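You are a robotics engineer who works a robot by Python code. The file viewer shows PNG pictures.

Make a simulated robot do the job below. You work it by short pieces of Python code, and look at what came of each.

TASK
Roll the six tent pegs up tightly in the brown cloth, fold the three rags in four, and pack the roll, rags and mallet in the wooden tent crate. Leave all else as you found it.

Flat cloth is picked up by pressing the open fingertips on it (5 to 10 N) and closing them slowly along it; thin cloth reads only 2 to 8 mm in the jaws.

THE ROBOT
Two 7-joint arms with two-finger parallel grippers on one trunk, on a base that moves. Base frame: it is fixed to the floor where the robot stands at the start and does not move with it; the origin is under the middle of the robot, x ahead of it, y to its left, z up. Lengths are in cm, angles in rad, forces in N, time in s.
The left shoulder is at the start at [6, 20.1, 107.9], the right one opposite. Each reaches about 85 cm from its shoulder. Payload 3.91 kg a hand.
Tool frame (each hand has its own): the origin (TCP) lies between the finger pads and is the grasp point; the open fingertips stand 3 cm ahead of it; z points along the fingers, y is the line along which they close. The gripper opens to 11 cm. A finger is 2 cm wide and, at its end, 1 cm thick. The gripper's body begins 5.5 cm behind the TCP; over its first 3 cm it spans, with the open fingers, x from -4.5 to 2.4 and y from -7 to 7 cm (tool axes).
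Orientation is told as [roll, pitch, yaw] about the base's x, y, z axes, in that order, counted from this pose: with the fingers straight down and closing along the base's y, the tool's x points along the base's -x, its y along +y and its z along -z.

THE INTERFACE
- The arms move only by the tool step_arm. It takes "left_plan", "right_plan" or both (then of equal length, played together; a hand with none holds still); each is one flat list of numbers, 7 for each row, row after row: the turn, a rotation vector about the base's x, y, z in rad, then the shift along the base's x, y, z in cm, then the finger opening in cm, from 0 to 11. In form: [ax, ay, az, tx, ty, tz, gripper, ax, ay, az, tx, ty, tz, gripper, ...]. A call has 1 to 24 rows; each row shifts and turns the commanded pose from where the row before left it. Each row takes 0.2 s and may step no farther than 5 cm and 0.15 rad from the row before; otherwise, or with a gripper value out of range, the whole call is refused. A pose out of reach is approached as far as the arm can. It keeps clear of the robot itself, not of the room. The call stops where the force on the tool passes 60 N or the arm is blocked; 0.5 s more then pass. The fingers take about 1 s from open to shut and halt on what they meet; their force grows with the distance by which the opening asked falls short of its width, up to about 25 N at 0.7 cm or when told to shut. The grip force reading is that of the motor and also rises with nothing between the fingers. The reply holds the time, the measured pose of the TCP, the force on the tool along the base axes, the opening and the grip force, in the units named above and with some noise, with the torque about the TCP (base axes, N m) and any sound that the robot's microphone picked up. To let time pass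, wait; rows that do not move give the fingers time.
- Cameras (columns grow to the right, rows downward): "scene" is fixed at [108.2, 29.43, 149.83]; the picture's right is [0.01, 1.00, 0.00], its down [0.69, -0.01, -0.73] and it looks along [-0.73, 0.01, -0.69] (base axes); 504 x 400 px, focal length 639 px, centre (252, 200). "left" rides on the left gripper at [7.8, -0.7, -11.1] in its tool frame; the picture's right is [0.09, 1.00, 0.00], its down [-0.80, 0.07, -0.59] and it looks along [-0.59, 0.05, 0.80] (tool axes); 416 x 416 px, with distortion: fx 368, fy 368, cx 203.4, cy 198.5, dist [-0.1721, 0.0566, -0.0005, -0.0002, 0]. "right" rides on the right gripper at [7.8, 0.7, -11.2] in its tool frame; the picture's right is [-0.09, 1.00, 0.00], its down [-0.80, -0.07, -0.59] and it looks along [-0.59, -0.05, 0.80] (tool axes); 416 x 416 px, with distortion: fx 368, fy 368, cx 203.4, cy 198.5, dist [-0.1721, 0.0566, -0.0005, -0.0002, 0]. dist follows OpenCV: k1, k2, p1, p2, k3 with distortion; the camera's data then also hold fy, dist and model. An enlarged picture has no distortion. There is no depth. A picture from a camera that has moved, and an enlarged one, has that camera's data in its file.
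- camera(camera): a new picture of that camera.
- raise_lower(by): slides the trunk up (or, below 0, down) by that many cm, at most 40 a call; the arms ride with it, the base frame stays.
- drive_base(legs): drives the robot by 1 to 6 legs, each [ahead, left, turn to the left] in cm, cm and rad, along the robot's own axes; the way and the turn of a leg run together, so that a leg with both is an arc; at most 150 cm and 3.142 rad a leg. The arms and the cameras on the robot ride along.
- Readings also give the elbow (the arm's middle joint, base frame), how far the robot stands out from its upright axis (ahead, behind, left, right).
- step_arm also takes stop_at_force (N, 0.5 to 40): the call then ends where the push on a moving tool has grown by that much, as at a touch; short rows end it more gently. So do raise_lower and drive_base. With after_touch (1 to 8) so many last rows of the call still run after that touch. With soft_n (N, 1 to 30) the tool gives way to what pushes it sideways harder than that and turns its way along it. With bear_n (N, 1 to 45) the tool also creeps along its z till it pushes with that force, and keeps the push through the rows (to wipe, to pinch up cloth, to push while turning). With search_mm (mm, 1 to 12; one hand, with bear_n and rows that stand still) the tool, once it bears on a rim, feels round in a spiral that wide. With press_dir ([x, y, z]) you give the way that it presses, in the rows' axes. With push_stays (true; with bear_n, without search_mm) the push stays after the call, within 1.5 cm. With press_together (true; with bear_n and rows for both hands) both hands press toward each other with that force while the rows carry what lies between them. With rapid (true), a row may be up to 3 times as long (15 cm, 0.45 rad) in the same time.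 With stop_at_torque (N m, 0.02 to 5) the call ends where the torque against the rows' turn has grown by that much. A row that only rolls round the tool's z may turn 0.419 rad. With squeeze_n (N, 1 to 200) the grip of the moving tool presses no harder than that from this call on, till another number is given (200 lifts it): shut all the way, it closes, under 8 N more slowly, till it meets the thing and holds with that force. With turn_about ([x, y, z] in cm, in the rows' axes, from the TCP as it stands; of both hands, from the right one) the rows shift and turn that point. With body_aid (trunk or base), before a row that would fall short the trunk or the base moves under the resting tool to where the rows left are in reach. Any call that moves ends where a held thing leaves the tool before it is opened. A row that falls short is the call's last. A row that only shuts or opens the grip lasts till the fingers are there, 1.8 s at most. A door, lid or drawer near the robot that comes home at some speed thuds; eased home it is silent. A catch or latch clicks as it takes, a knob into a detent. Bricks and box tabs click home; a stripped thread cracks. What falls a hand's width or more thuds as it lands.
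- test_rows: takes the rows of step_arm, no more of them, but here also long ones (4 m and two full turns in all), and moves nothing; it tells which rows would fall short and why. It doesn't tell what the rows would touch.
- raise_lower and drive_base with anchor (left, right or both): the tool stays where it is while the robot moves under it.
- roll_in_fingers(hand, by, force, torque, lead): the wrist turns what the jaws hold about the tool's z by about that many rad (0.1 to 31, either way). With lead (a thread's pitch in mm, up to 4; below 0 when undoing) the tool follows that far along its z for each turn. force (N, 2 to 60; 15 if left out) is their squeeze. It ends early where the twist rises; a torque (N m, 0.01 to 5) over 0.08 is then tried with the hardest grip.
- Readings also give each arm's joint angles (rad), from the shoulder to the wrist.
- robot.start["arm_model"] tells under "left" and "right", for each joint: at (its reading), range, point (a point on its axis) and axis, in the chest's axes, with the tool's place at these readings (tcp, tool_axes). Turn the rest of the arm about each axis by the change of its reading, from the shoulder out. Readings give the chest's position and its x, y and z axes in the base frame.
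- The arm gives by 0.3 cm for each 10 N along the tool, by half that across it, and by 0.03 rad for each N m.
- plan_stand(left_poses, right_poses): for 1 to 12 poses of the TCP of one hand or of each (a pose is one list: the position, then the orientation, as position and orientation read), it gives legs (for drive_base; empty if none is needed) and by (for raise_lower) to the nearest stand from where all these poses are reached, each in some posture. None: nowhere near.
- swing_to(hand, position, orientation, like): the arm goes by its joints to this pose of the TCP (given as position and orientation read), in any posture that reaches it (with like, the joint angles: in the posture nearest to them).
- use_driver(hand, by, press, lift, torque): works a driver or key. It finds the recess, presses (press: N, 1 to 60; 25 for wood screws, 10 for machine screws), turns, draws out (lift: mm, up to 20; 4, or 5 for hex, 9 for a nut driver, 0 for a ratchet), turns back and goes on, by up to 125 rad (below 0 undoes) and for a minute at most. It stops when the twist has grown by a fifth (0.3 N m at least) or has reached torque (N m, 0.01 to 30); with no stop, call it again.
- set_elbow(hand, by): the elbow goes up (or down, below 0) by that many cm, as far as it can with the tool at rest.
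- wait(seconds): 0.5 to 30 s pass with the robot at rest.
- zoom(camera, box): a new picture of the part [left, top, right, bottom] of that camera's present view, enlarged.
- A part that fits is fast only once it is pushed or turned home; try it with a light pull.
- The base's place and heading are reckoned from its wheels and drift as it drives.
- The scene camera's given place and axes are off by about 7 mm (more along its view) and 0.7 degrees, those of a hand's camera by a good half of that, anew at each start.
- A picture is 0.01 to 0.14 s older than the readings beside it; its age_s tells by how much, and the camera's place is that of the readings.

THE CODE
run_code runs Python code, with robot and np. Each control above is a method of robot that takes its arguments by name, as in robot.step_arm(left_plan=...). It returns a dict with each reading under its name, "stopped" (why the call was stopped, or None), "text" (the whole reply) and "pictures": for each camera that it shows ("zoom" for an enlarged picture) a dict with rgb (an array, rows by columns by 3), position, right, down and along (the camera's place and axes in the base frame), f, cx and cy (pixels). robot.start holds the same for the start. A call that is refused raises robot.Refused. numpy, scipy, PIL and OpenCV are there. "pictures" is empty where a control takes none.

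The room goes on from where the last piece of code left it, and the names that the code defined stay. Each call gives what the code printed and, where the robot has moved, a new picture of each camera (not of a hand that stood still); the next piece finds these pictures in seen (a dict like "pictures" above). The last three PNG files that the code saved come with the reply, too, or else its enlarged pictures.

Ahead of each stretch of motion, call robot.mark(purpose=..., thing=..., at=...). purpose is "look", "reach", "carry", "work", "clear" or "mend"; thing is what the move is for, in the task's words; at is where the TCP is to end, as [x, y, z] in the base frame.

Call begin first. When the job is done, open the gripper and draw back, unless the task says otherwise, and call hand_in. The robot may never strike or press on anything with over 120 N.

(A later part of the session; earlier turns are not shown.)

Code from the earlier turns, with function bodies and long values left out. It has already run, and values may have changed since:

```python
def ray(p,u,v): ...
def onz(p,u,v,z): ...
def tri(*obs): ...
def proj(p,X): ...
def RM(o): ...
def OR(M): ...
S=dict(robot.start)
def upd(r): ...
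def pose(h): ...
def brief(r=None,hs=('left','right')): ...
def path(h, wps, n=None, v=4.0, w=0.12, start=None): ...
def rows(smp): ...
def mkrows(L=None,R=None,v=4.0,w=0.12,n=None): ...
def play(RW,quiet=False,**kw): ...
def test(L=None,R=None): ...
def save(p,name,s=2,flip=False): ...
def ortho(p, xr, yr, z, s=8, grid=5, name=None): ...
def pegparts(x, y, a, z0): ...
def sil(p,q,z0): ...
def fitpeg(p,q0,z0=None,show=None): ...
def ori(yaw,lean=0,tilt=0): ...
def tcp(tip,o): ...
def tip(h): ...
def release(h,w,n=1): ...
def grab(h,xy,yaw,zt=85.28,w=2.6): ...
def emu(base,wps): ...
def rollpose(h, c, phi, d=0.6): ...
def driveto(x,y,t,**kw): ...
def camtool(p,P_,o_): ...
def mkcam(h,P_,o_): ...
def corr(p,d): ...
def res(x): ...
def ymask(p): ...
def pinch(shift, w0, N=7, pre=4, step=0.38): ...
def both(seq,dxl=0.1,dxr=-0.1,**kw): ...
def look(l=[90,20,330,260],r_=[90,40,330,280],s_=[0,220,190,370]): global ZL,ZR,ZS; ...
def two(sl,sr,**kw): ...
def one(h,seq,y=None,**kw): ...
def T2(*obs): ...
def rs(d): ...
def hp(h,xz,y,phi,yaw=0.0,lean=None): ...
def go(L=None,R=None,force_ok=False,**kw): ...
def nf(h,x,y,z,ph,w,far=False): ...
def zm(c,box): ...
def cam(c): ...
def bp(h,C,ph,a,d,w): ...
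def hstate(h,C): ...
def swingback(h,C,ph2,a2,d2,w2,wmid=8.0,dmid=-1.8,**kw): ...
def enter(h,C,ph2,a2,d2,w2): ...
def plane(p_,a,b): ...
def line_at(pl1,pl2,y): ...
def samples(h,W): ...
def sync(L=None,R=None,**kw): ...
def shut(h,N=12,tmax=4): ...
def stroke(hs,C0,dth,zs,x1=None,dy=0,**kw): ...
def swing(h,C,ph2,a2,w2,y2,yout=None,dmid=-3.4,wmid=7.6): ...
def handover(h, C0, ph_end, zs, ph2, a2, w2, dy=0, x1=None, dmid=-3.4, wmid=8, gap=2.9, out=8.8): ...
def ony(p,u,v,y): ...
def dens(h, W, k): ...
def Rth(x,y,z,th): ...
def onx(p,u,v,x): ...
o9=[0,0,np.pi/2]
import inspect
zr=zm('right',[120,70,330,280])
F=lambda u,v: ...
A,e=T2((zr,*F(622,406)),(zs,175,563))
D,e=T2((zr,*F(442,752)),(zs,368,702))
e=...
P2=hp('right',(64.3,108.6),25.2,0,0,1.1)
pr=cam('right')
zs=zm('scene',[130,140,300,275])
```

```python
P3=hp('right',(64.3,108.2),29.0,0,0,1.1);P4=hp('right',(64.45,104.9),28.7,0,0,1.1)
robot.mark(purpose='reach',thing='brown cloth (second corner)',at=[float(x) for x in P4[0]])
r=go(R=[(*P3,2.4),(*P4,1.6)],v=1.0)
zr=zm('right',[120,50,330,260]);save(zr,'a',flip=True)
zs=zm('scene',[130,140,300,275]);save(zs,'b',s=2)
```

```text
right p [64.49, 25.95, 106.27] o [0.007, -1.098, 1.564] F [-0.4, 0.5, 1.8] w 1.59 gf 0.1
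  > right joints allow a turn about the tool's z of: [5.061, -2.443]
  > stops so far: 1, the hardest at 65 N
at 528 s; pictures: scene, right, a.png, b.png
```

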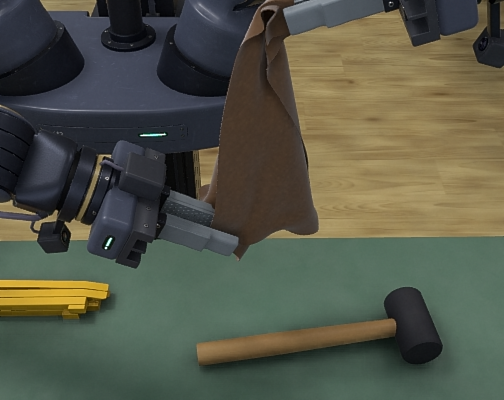

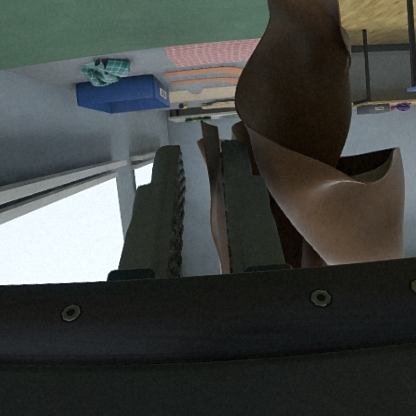

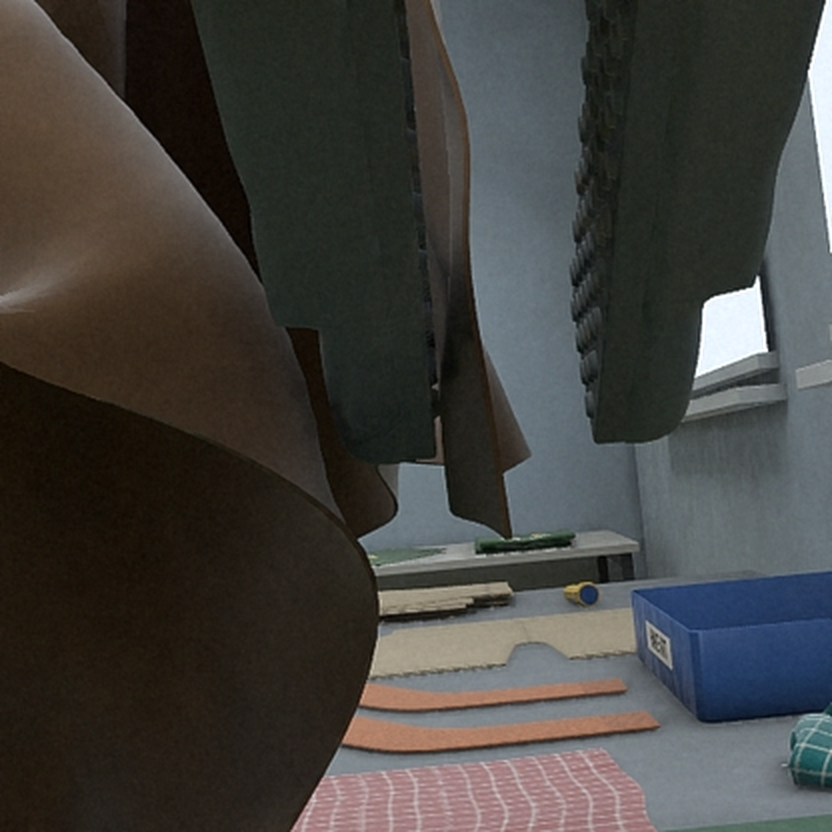

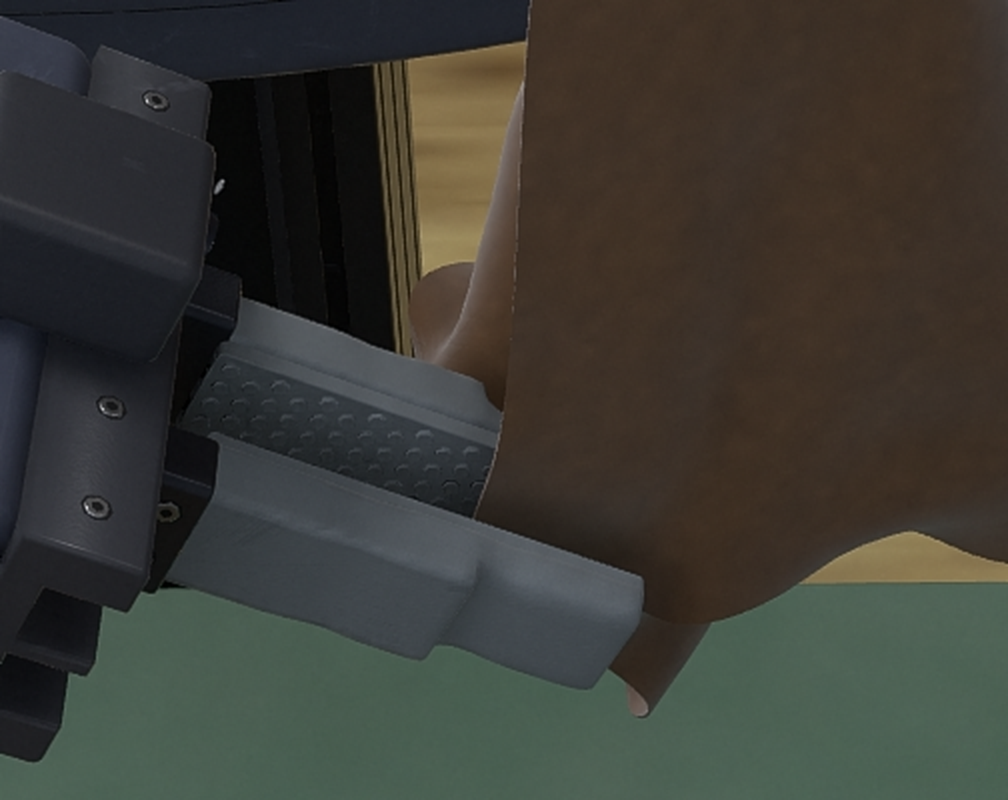

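```python
r=play({'right':[[0]*7]},squeeze_n=20)
tl=tip('left');tr=tip('right');print(tl,tr,np.linalg.norm(tl-tr))
WL=[];WR=[]
c0=(tl+tr)/2;c1=np.array([65,23,116.5]);d0=(tl-tr)/np.linalg.norm(tl-tr);d1=np.array([0,1,0.0])
for f in np.linspace(0,1,13)[1:]:
    d=d0*(1-f)+d1*f;d/=np.linalg.norm(d);L_=21.8+0.7*f;c=c0+(c1-c0)*f
    a=c+d*L_/2;b=c-d*L_/2
    WL.append((*hp('left',(a[0],a[2]),a[1],0,0,1.25+(0.3-1.25)*f),0));WR.append((*hp('right',(b[0],b[2]),b[1],0,0,1.1+(-0.05-1.1)*f),0))
RW={'left':rows(samples('left',WL)),'right':rows(samples('right',WR))}
t=robot.test_rows(**{x+'_plan':[float(v) for row in rw for v in row] for x,rw in RW.items()})['text'];print(t)
if 'every row is in reach' in t and S['right_gripper_width']>0.05:
    robot.mark(purpose='carry',thing='brown cloth',at=[float(x) for x in WR[-1][0]])
    r=play(RW)
    save(cam('scene'),'a');save(cam('right'),'b',flip=True);save(cam('left'),'c',flip=True)
```

```text
right p [64.44, 26.03, 106.26] o [-0.005, -1.1, 1.574] F [-0.3, 0.5, 1.9] w 0.17 gf 24.5
  > right joints allow a turn about the tool's z of: [5.061, -2.443]
  > stops so far: 1, the hardest at 65 N
[ 61.099  33.039 126.047] [ 64.446  28.704 104.899] 21.845496851050537
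every row is in reach
left p [64.98, 35.12, 119.35] o [-0.002, -0.298, -1.567] F [0.0, -0.1, -0.7] w 0.2 gf 25.1
right p [65.08, 11.85, 119.53] o [0.002, 0.049, 1.567] F [0.1, 0.1, 0.3] w 0.17 gf 25.5
  > left joints allow a turn about the tool's z of: [2.094, -4.712]
  > right joints allow a turn about the tool's z of: [3.84, -2.443]
  > stops so far: 1, the hardest at 65 N
at 534 s; pictures: scene, right, left, a.png, b.png, c.png
```

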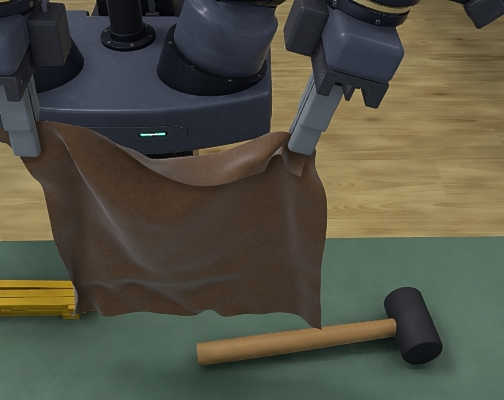

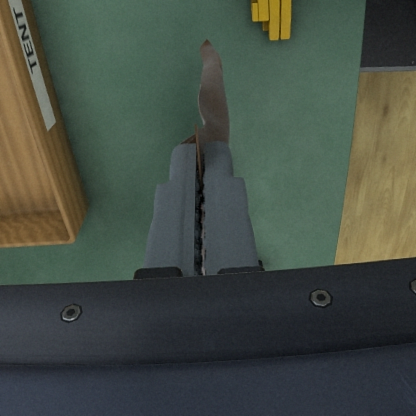

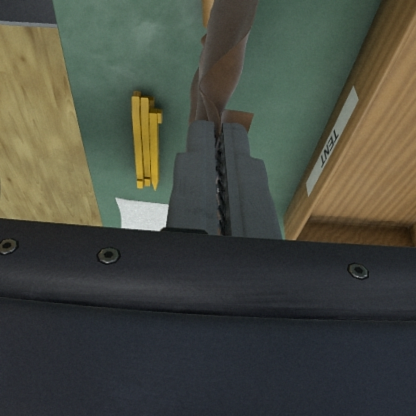

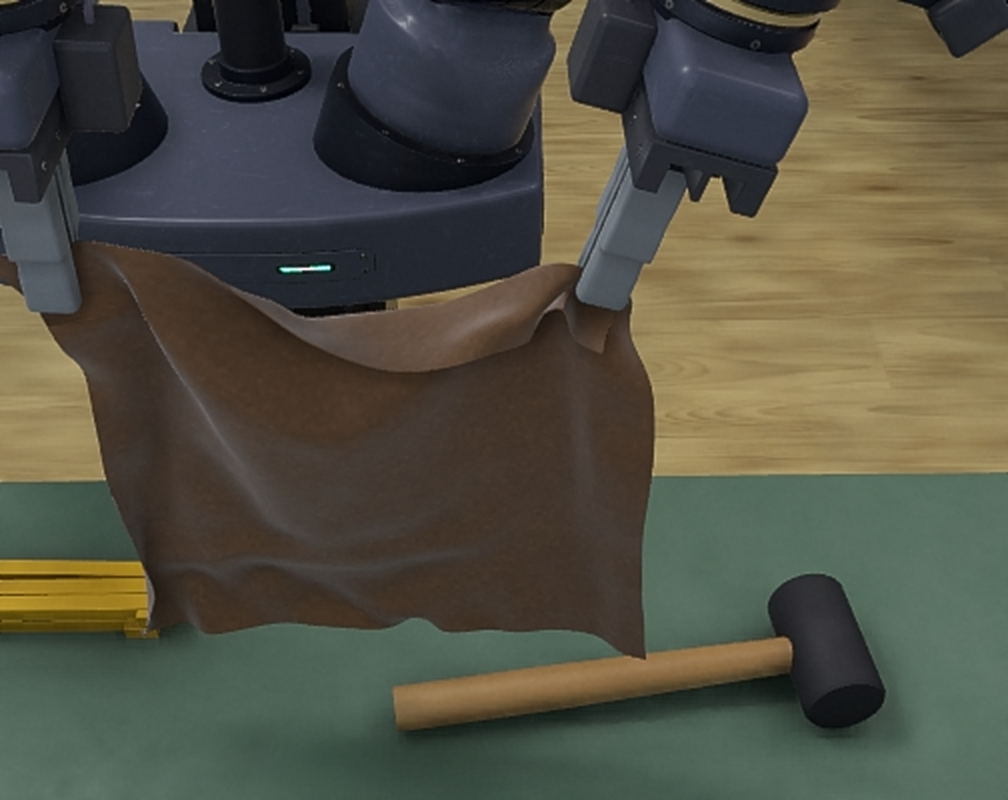

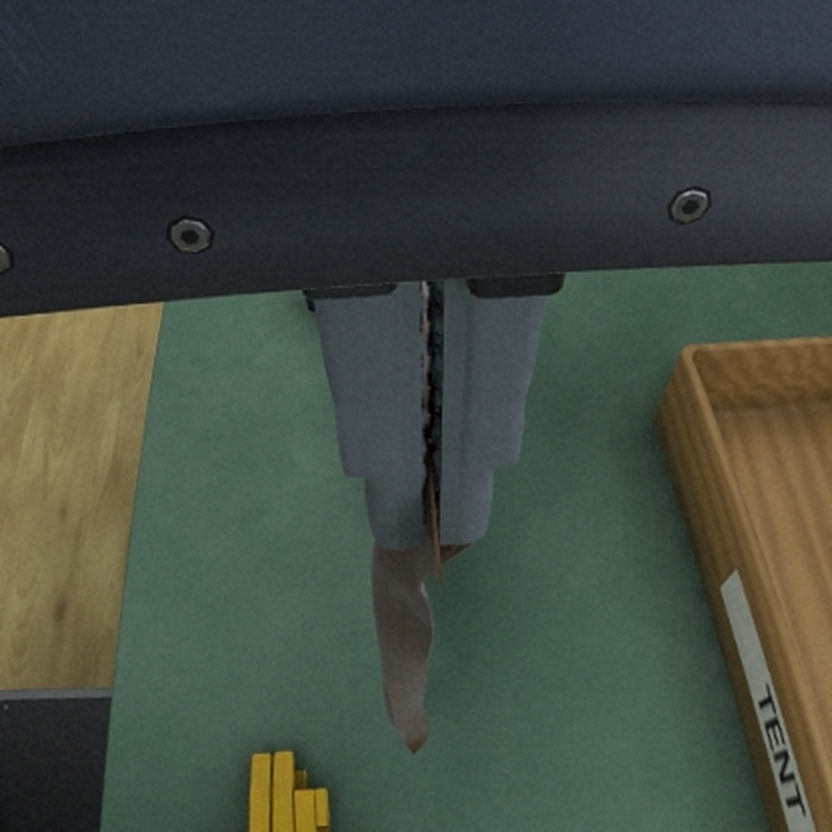

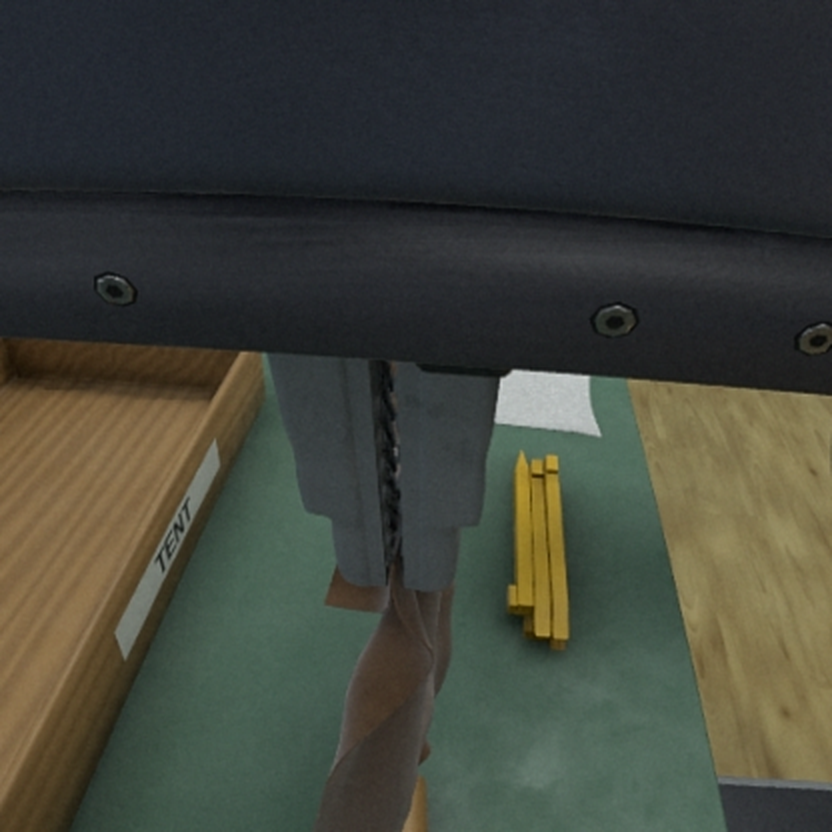

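```python
ps=cam('scene');pr=cam('right');pl=cam('left')
for x in (64,65,66):
    print(x,[onx(ps,u/2,v/2,x).round(1) for u,v in [(150,632),(300,627),(450,630),(590,635),(645,657)]])
print(T2((ps,150,632),(pr,*F(415,750))))
zl=zm('left',[100,70,200,210]);save(zl,'a',flip=True)
ortho(pl,(50,64),(-14,16),87.4,s=24,grid=2,name='b')
zs=zm('scene',[0,110,360,395]);save(zs,'c',s=2)
```

```text
64 [array([64. , 10.6, 92. ]), array([64. , 19.1, 92.3]), array([64. , 27.5, 91.8]), array([64. , 35.5, 91.1]), array([64. , 38.8, 88.9])]
65 [array([65. , 11. , 93.3]), array([65. , 19.3, 93.6]), array([65. , 27.5, 93.1]), array([65. , 35.4, 92.5]), array([65. , 38.6, 90.3])]
66 [array([66. , 11.4, 94.7]), array([66. , 19.5, 94.9]), array([66. , 27.6, 94.4]), array([66. , 35.2, 93.8]), array([66. , 38.4, 91.7])]
(array([64.498, 10.868, 92.734]), [0.07, 0.07])
at 534 s; pictures: a.png, b.png, c.png
```

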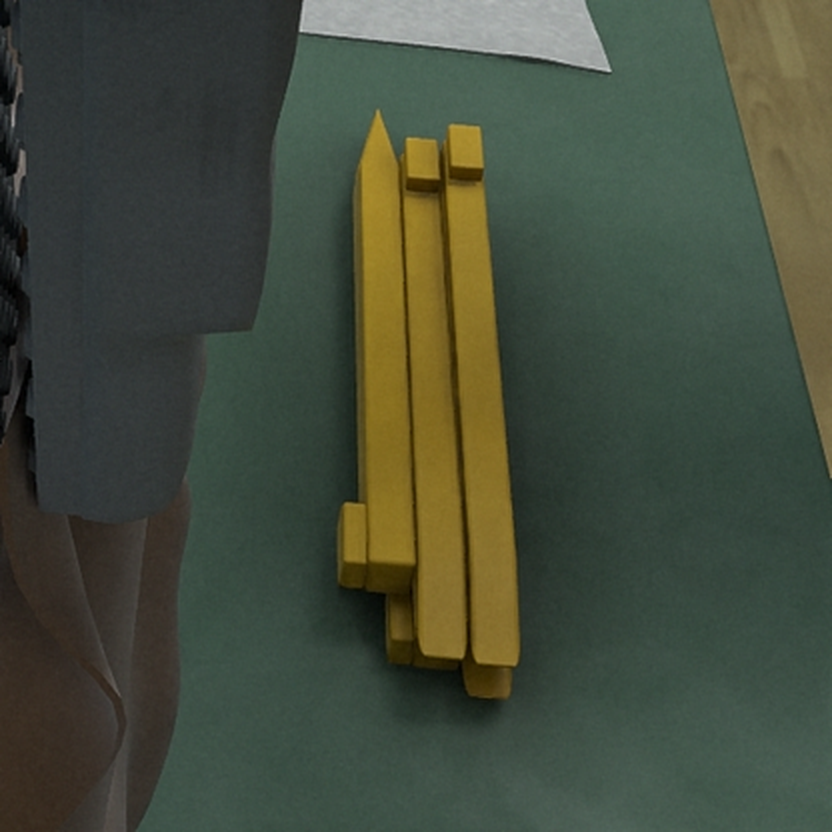

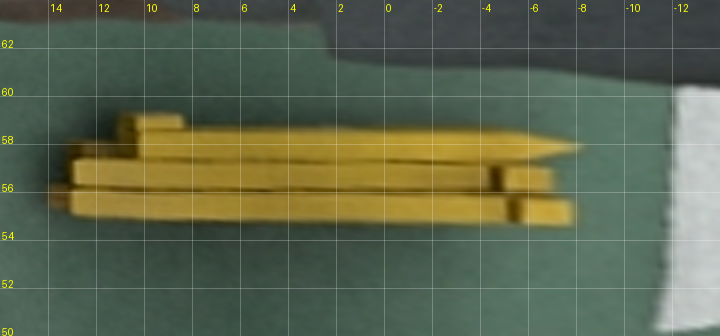

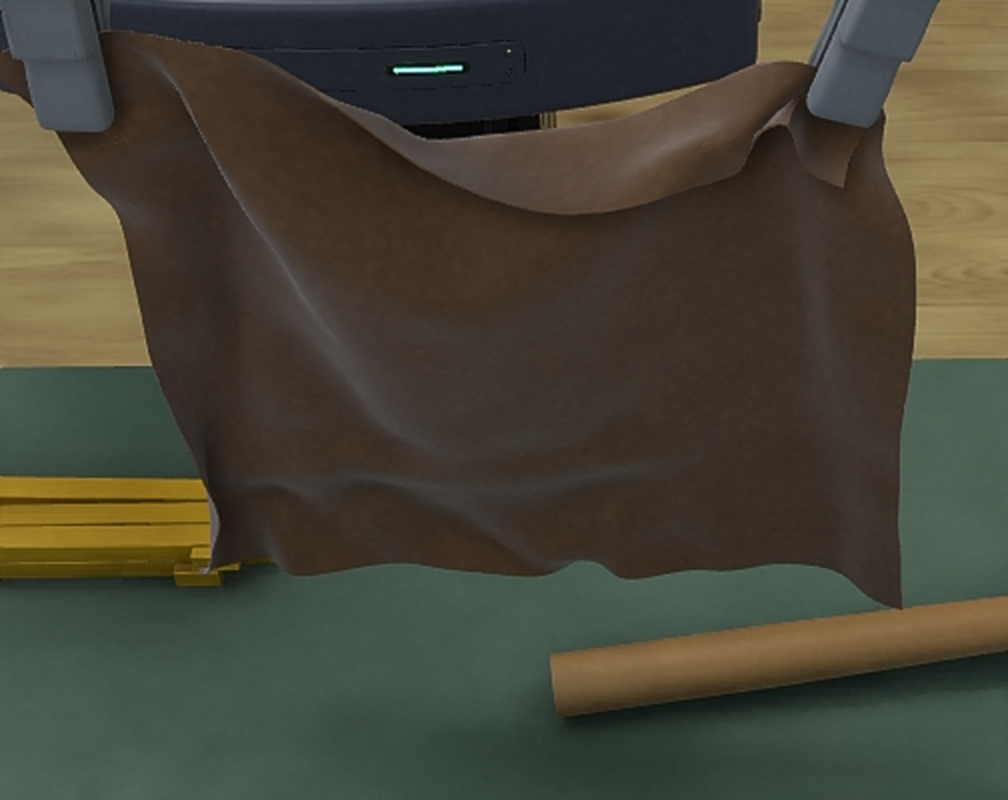

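```python
def two(x,z,yc=-0.1,L=23.7,ll=0.2,lr=-0.05,phi=0,dz=0.3):
    return (*hp('left',(x,z+dz),yc+L/2,phi,0,ll),0),(*hp('right',(x,z),yc-L/2,phi,0,lr),0)
seq=[two(58,116.5,11,23.2,0.25),two(52.5,115,1.5),two(51.3,111.5),two(51.3,109.2)]
seq2=[two(54,108.2,phi=.1),two(59,105,phi=.25),two(64,100,phi=.3),two(68.5,94.5,phi=.2),two(72,89.8,phi=.05)]
t=test([s[0] for s in seq+seq2],[s[1] for s in seq+seq2])
if 'every row is in reach' in t['text']:
    robot.mark(purpose='work',thing='brown cloth (lay it over the pegs)',at=[float(x) for x in seq2[-1][1][0]])
    r=go([s[0] for s in seq],[s[1] for s in seq],v=2.2)
    save(cam('scene'),'a')
    r=go([s[0] for s in seq2],[s[1] for s in seq2],v=1.8)
    save(cam('right'),'b',flip=True);save(cam('left'),'c',flip=True)
```

```text
every row is in reach
left p [51.22, 12.24, 112.41] o [0.002, -0.202, -1.571] F [0.1, 0.1, -0.3] w 0.2 gf 24.5
right p [51.24, -11.89, 112.15] o [-0.002, 0.047, 1.576] F [0.1, 0.0, 0.7] w 0.17 gf 24.8
  > left joints allow a turn about the tool's z of: [2.967, -4.014]
  > right joints allow a turn about the tool's z of: [4.014, -2.443]
  > stops so far: 1, the hardest at 65 N
left p [72.23, 12.35, 93.05] o [-0.056, -0.194, -1.566] F [-0.2, 0.1, -0.2] w 0.2 gf 24.8
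right p [72.18, -11.74, 92.81] o [0.052, 0.056, 1.571] F [-0.2, 0.0, 0.3] w 0.17 gf 24.8
  > left joints allow a turn about the tool's z of: [2.269, -4.712]
  > right joints allow a turn about the tool's z of: [5.061, -1.92]
  > stops so far: 1, the hardest at 65 N
at 543 s; pictures: scene, right, left, a.png, b.png, c.png
```

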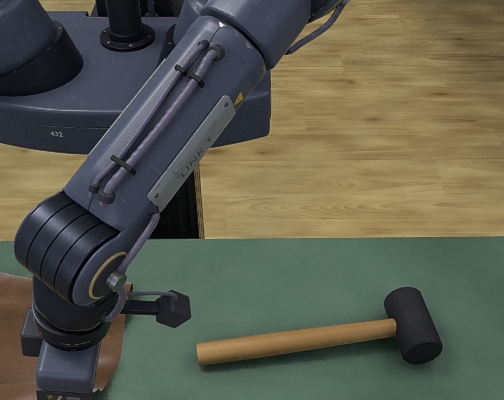

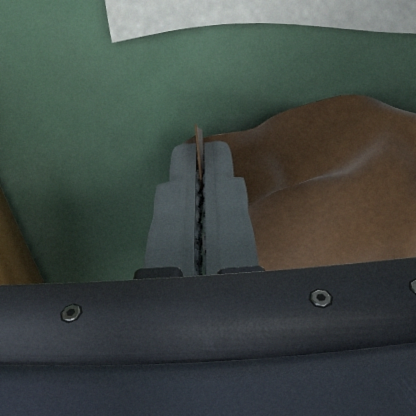

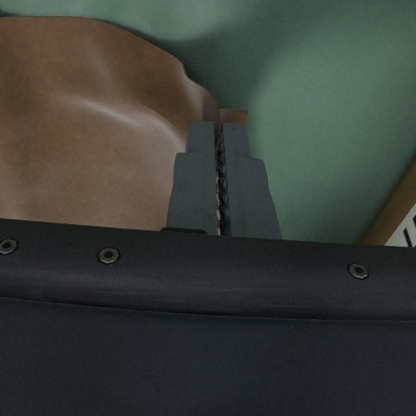

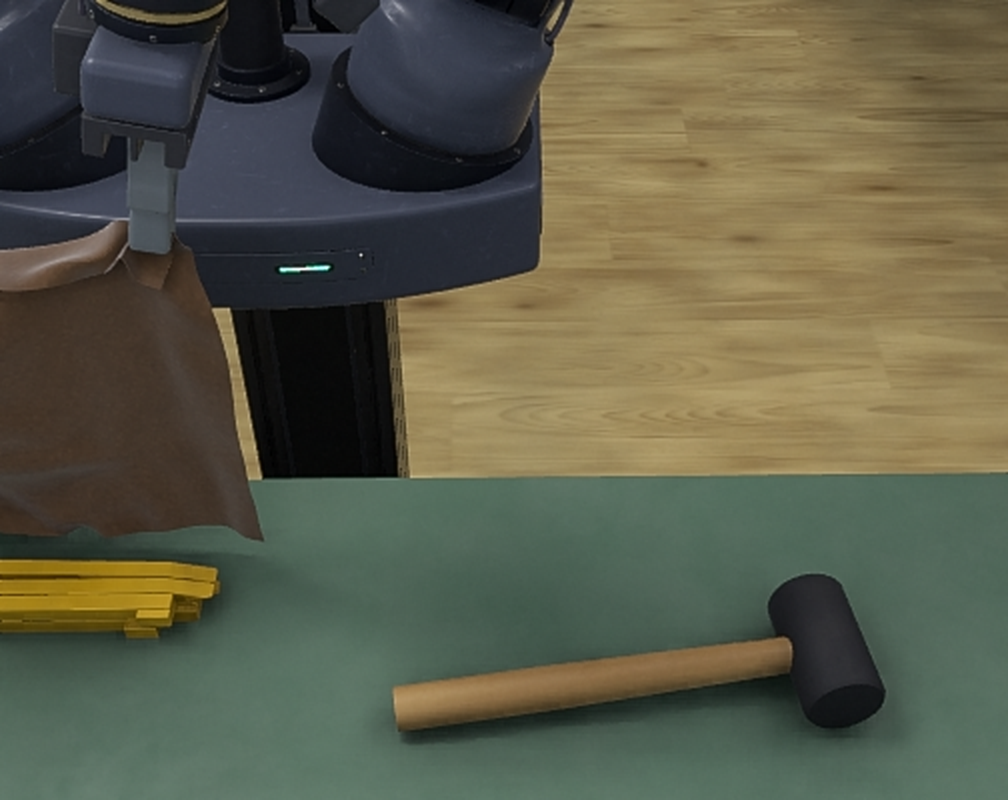

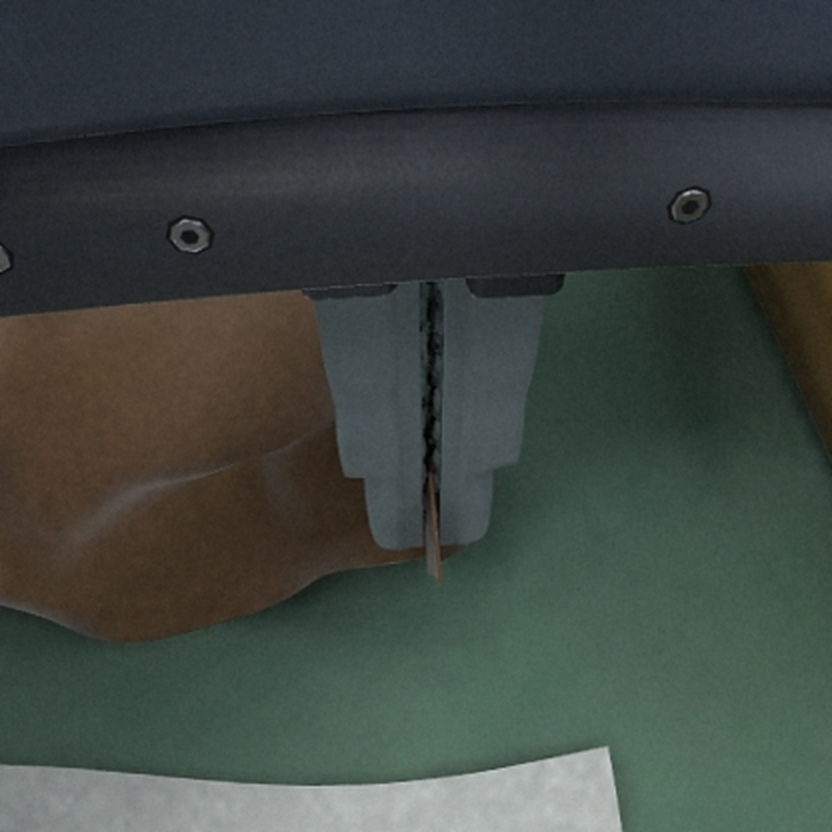

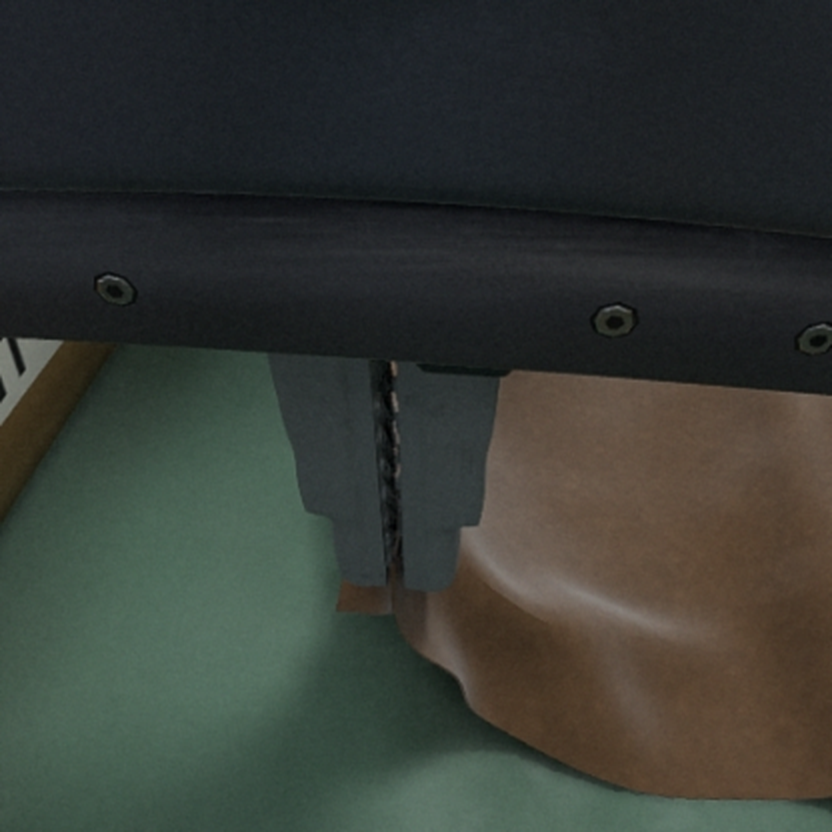

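```python
ps=cam('scene');zs=zm('scene',[0,250,190,400]);save(zs,'a',s=2)
for z in (85.3,86.3,87.3):
    print(z,[onz(ps,u,v,z)[:2].round(1) for u,v in [(0,272),(25,278),(132,284)]])
print(proj(ps,[[55.1,2,87.6],[52.4,2,87.3],[52.9,2,86.2]]))
```

```text
85.3 [array([51.4, -3. ]), array([52.6,  0.6]), array([53.9, 15. ])]
86.3 [array([52.3, -2.5]), array([53.4,  1.1]), array([54.7, 15.2])]
87.3 [array([53.2, -2. ]), array([54.3,  1.5]), array([55.5, 15.4])]
(array([[ 26.636, 281.411],
       [ 32.097, 266.951],
       [ 33.156, 275.362]]), array([81.478, 83.661, 84.042]))
at 543 s; pictures: a.png
```

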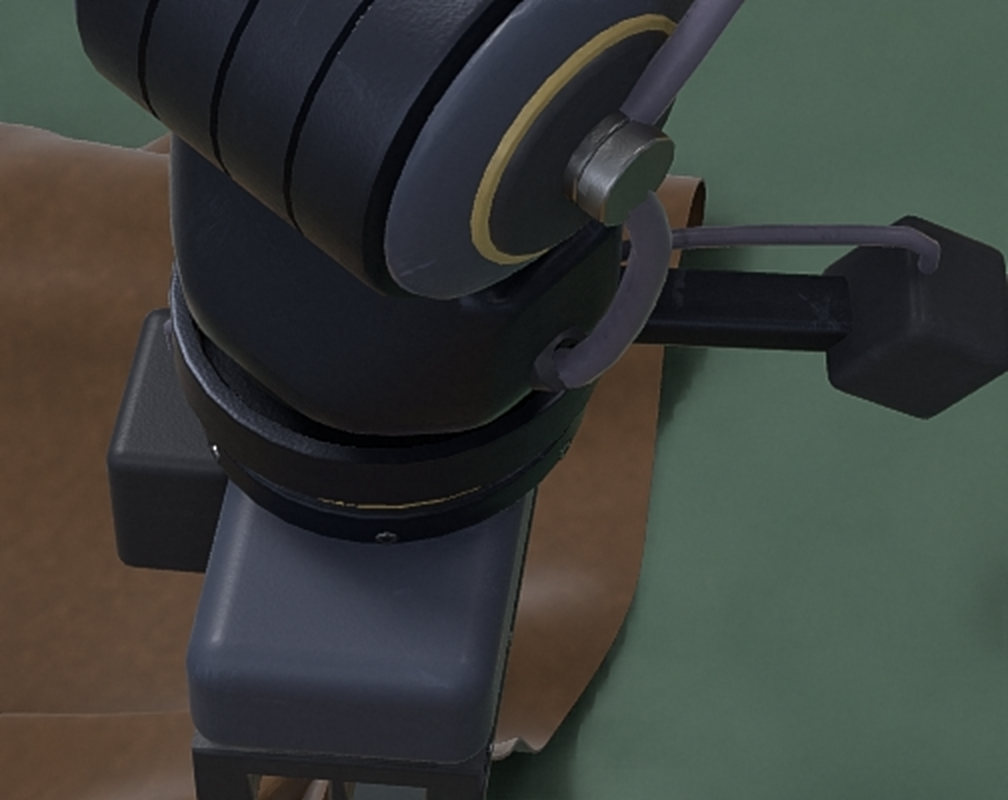

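```python
z1=zm('scene',[0,255,70,311]);save(z1,'a',s=2)
z2=zm('scene',[95,265,165,321]);save(z2,'b',s=2)
```

```text
at 543 s; pictures: a.png, b.png
```

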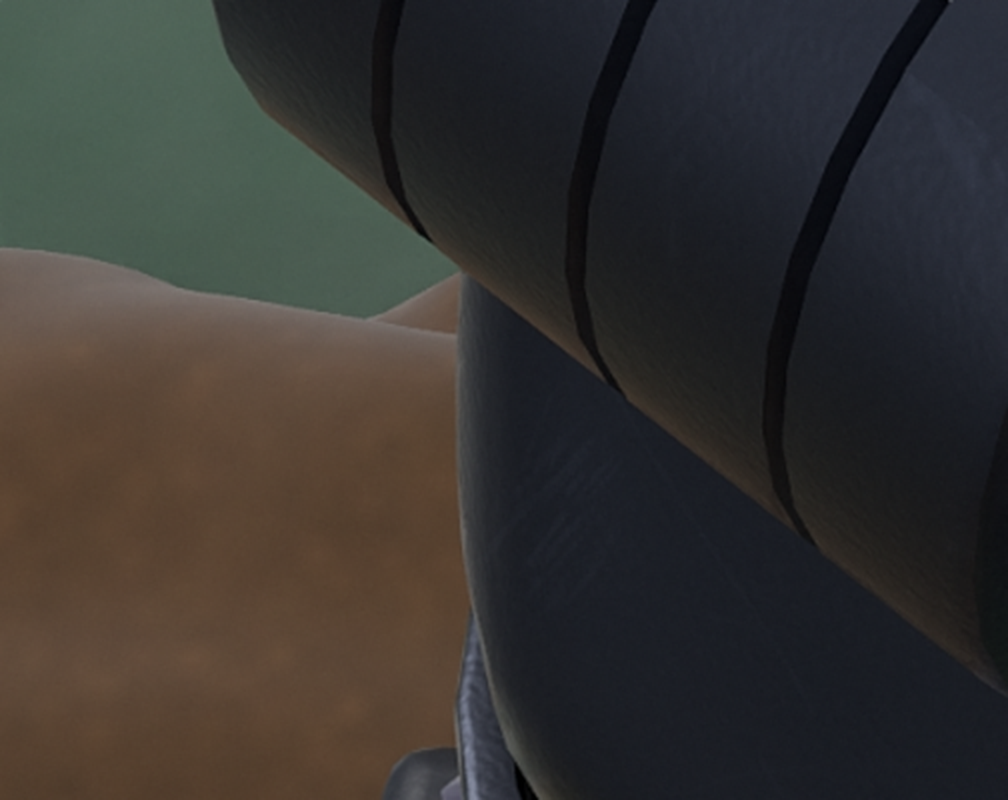

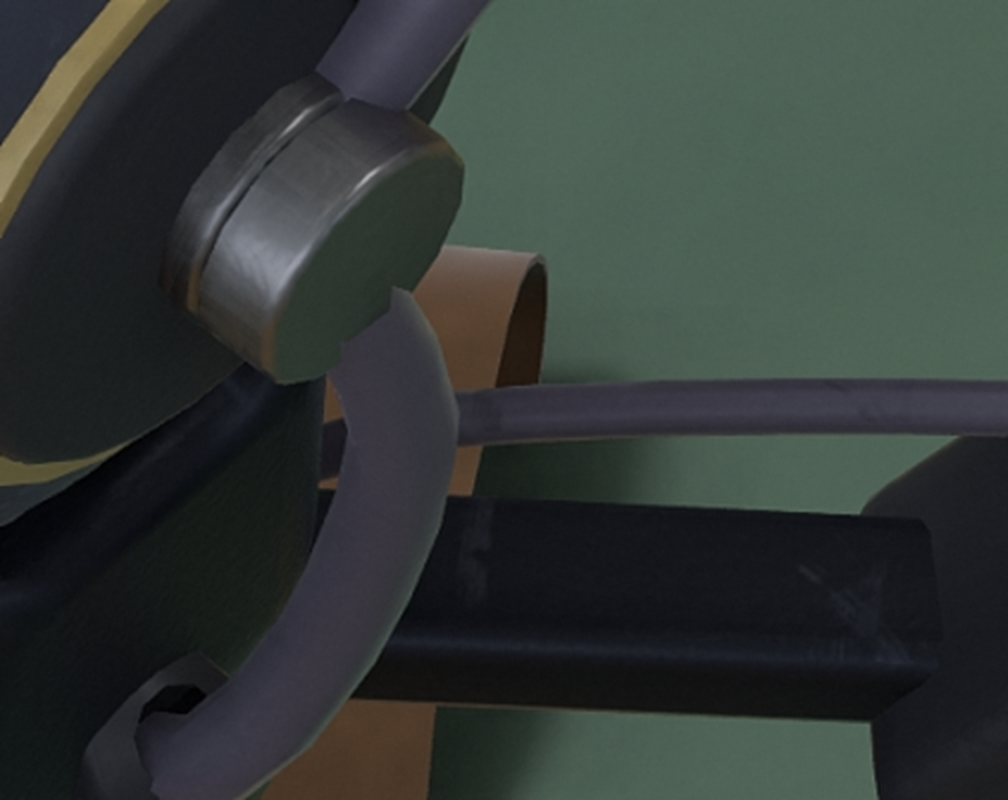

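```python
a,b=two(74.6,88.6,ll=0.15)
robot.mark(purpose='work',thing='brown cloth (lay it over the pegs)',at=[float(x) for x in b[0]])
r=go([a],[b],v=0.8)
ps=cam('scene');zs=zm('scene',[0,250,190,400]);save(zs,'a',s=2)
save(cam('right'),'b',flip=True);save(cam('left'),'c',flip=True)
```

```text
left p [74.59, 12.25, 91.82] o [0.002, -0.157, -1.566] F [0.1, 0.0, -0.1] w 0.2 gf 24.8
right p [74.59, -11.82, 91.58] o [0.002, 0.049, 1.567] F [-0.1, 0.0, 0.4] w 0.17 gf 25.1
  > left joints allow a turn about the tool's z of: [2.269, -4.712]
  > right joints allow a turn about the tool's z of: [5.061, -1.92]
  > stops so far: 1, the hardest at 65 N
at 544 s; pictures: scene, right, left, a.png, b.png, c.png
```

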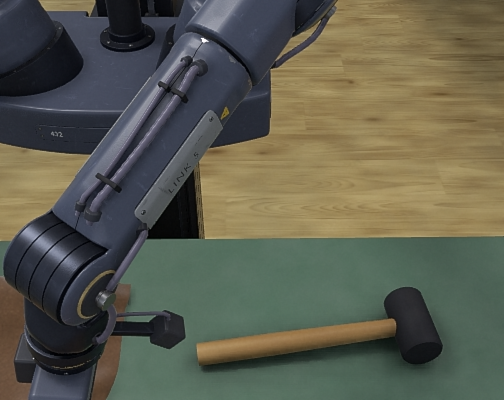

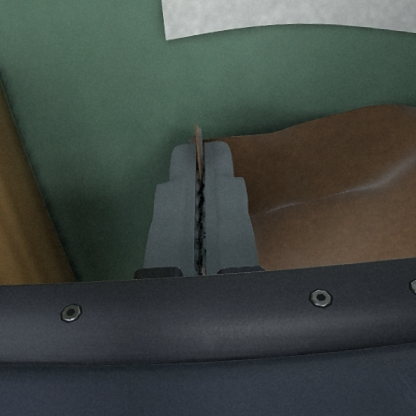

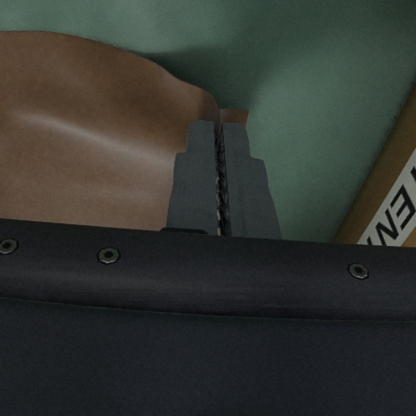

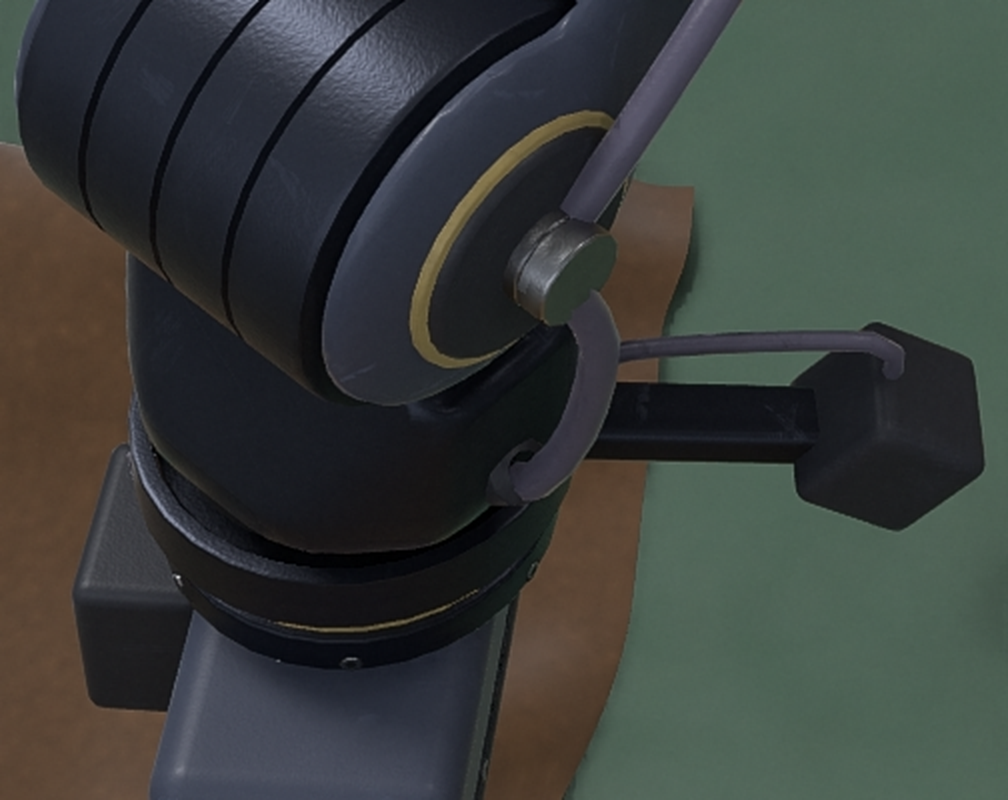

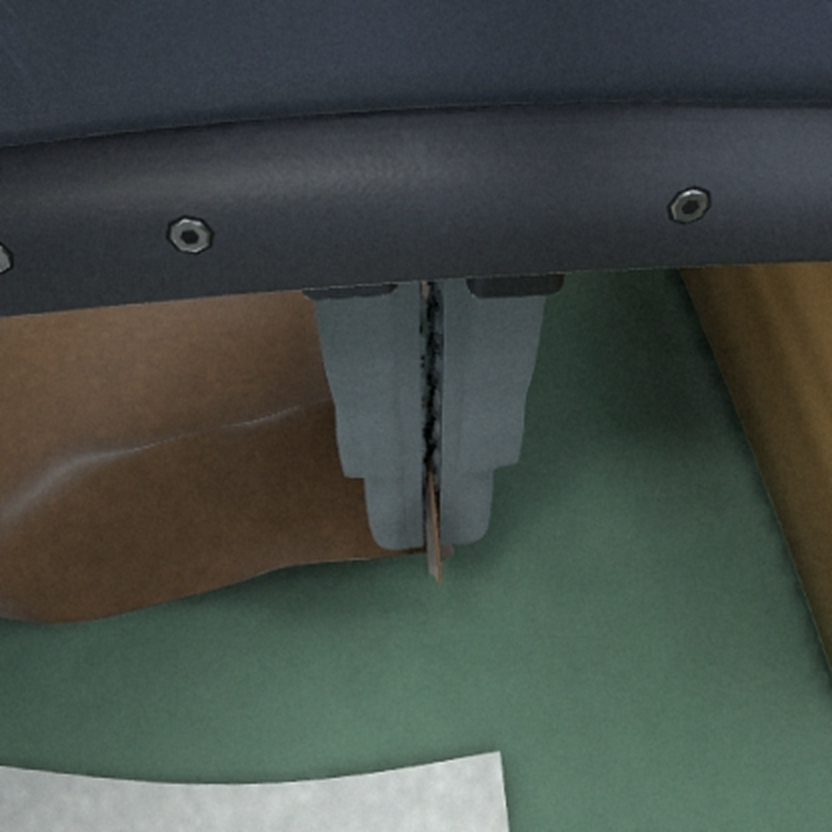

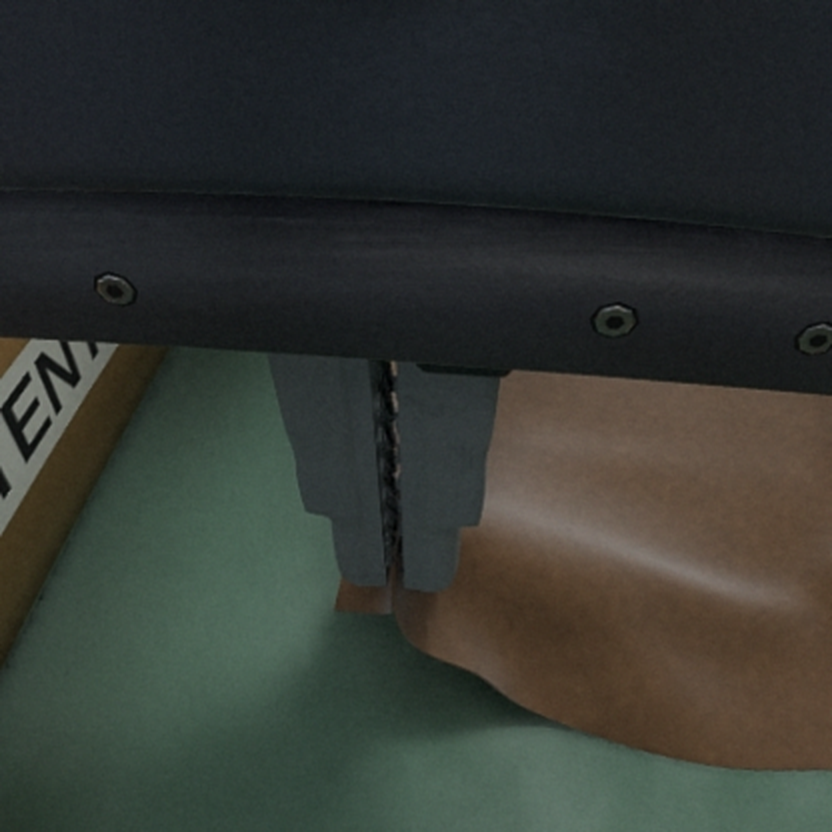

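```python
robot.mark(purpose='clear',thing='brown cloth',at=[74.6,-12,96])
pl_,ol=pose('left');pr_,or_=pose('right')
go(L=[(pl_,ol,2.6)],R=[(pr_,or_,2.6)],n=3,quiet=True,squeeze_n=200)
robot.mark(purpose='reach',thing='pegs under the brown cloth',at=[56.85,1.2,100])
WL=[(pl_+[0.6,0.3,5],ol,3),(*hp('left',(67,100),21,0,0,0.1),5)]
WR=[(pr_+[0.6,-0.3,5],or_,3),([58,-4,103],o9,5.6)]
r=go(WL,WR,v=3)
ps=cam('scene');pr=cam('right');pl=cam('left')
save(pr,'b',flip=True);save(pl,'c',flip=True)
zs=zm('scene',[0,250,190,400]);save(zs,'a',s=2)
```

```text
left p [67.0, 21.4, 102.97] o [-0.003, -0.099, -1.571] F [0.3, 0.0, -0.2] w 5.02 gf 0.0
right p [58.06, -3.93, 102.95] o [-0.002, 0.004, 1.574] F [-0.1, -0.2, 0.5] w 5.57 gf 0.1
  > left joints allow a turn about the tool's z of: [2.269, -5.061]
  > right joints allow a turn about the tool's z of: [5.411, -2.618]
  > stops so far: 1, the hardest at 65 N
at 548 s; pictures: scene, right, left, b.png, c.png, a.png
```

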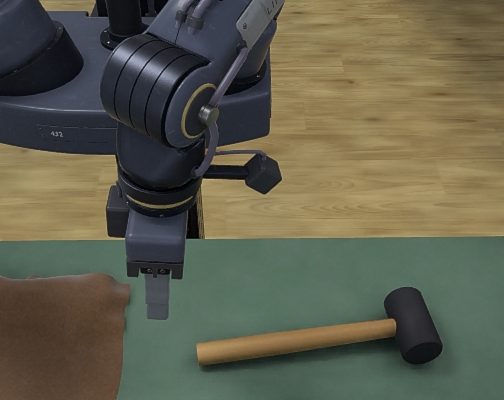

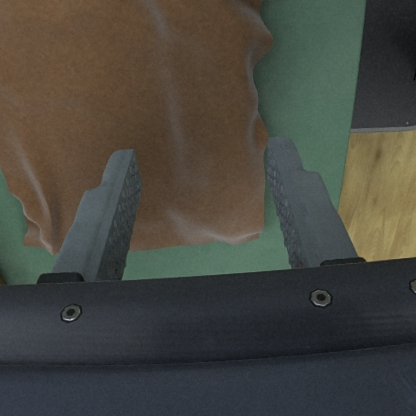

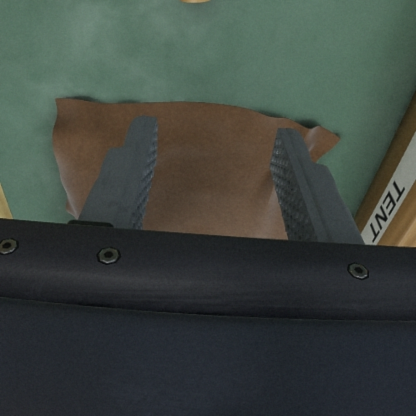

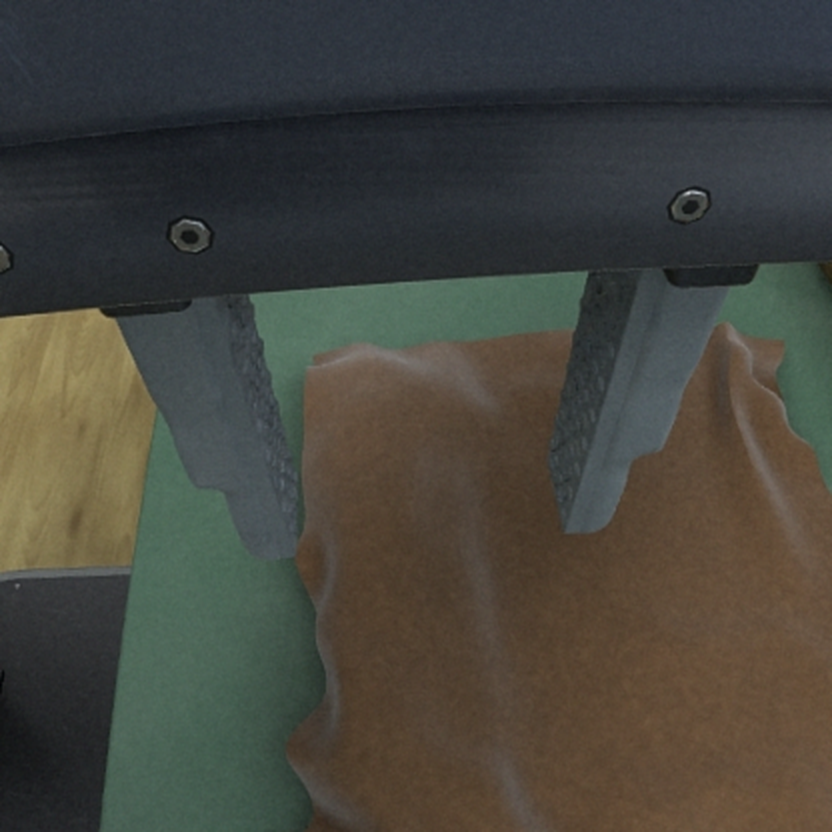

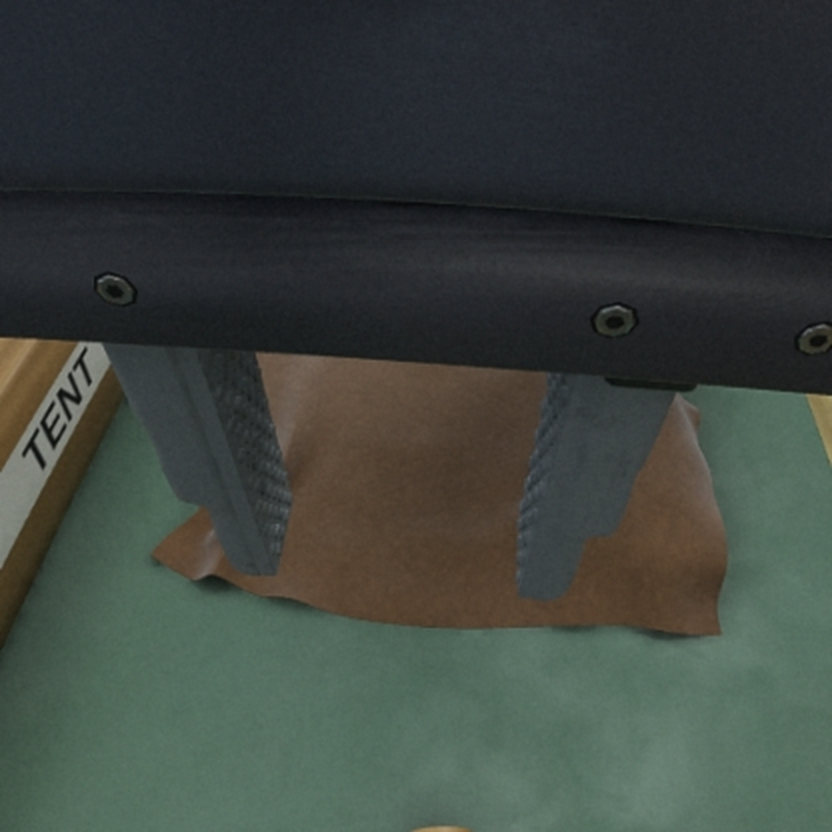

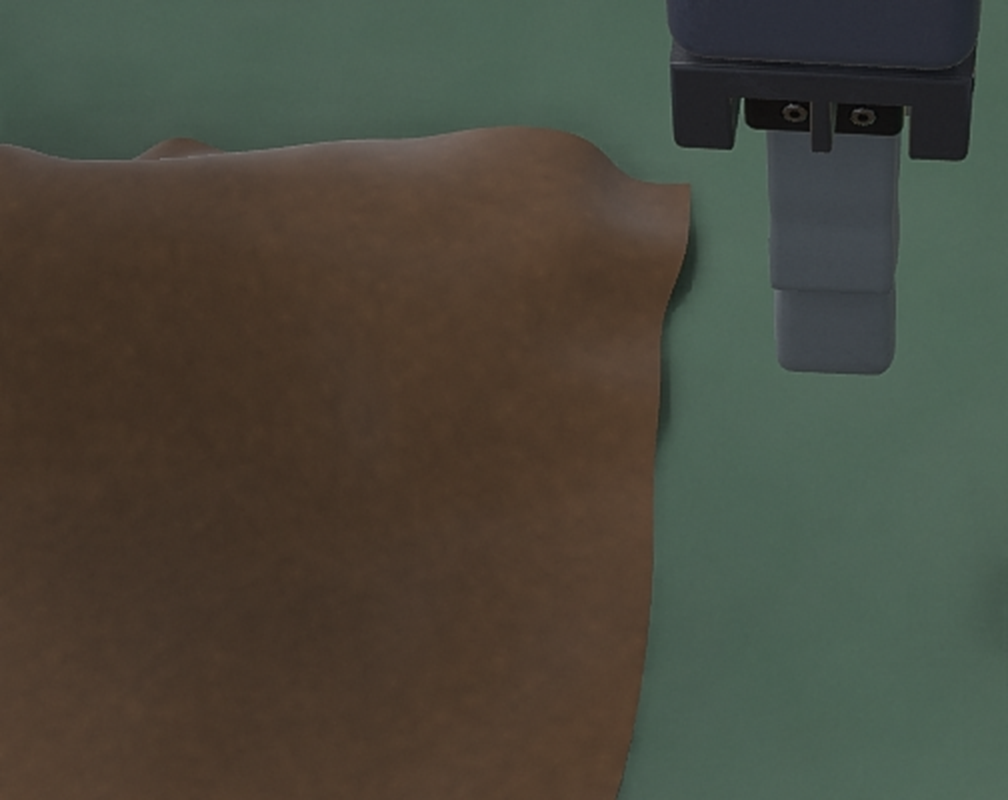

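```python
ortho(pr,(48,70),(-12,20),87.3,s=26,grid=2,name='a')
ortho(pl,(48,84),(-4,20),85.1,s=20,grid=2,name='b')
z=zm('right',[170,0,330,160]);save(z,'c',flip=True)
print(T2((pr,*F(297,565)),(zs,185,140)), T2((pr,*F(287,755)),(zs,0,145)),T2((pr,*F(315,355)),(zs,690,185)))
```

```text
(array([53.025,  2.138, 86.12 ]), [0.14, 0.14]) (array([51.524, -4.307, 83.314]), [1.06, 1.06]) (array([53.788, 14.692, 85.22 ]), [0.01, 0.01])
at 548 s; pictures: a.png, b.png, c.png
```

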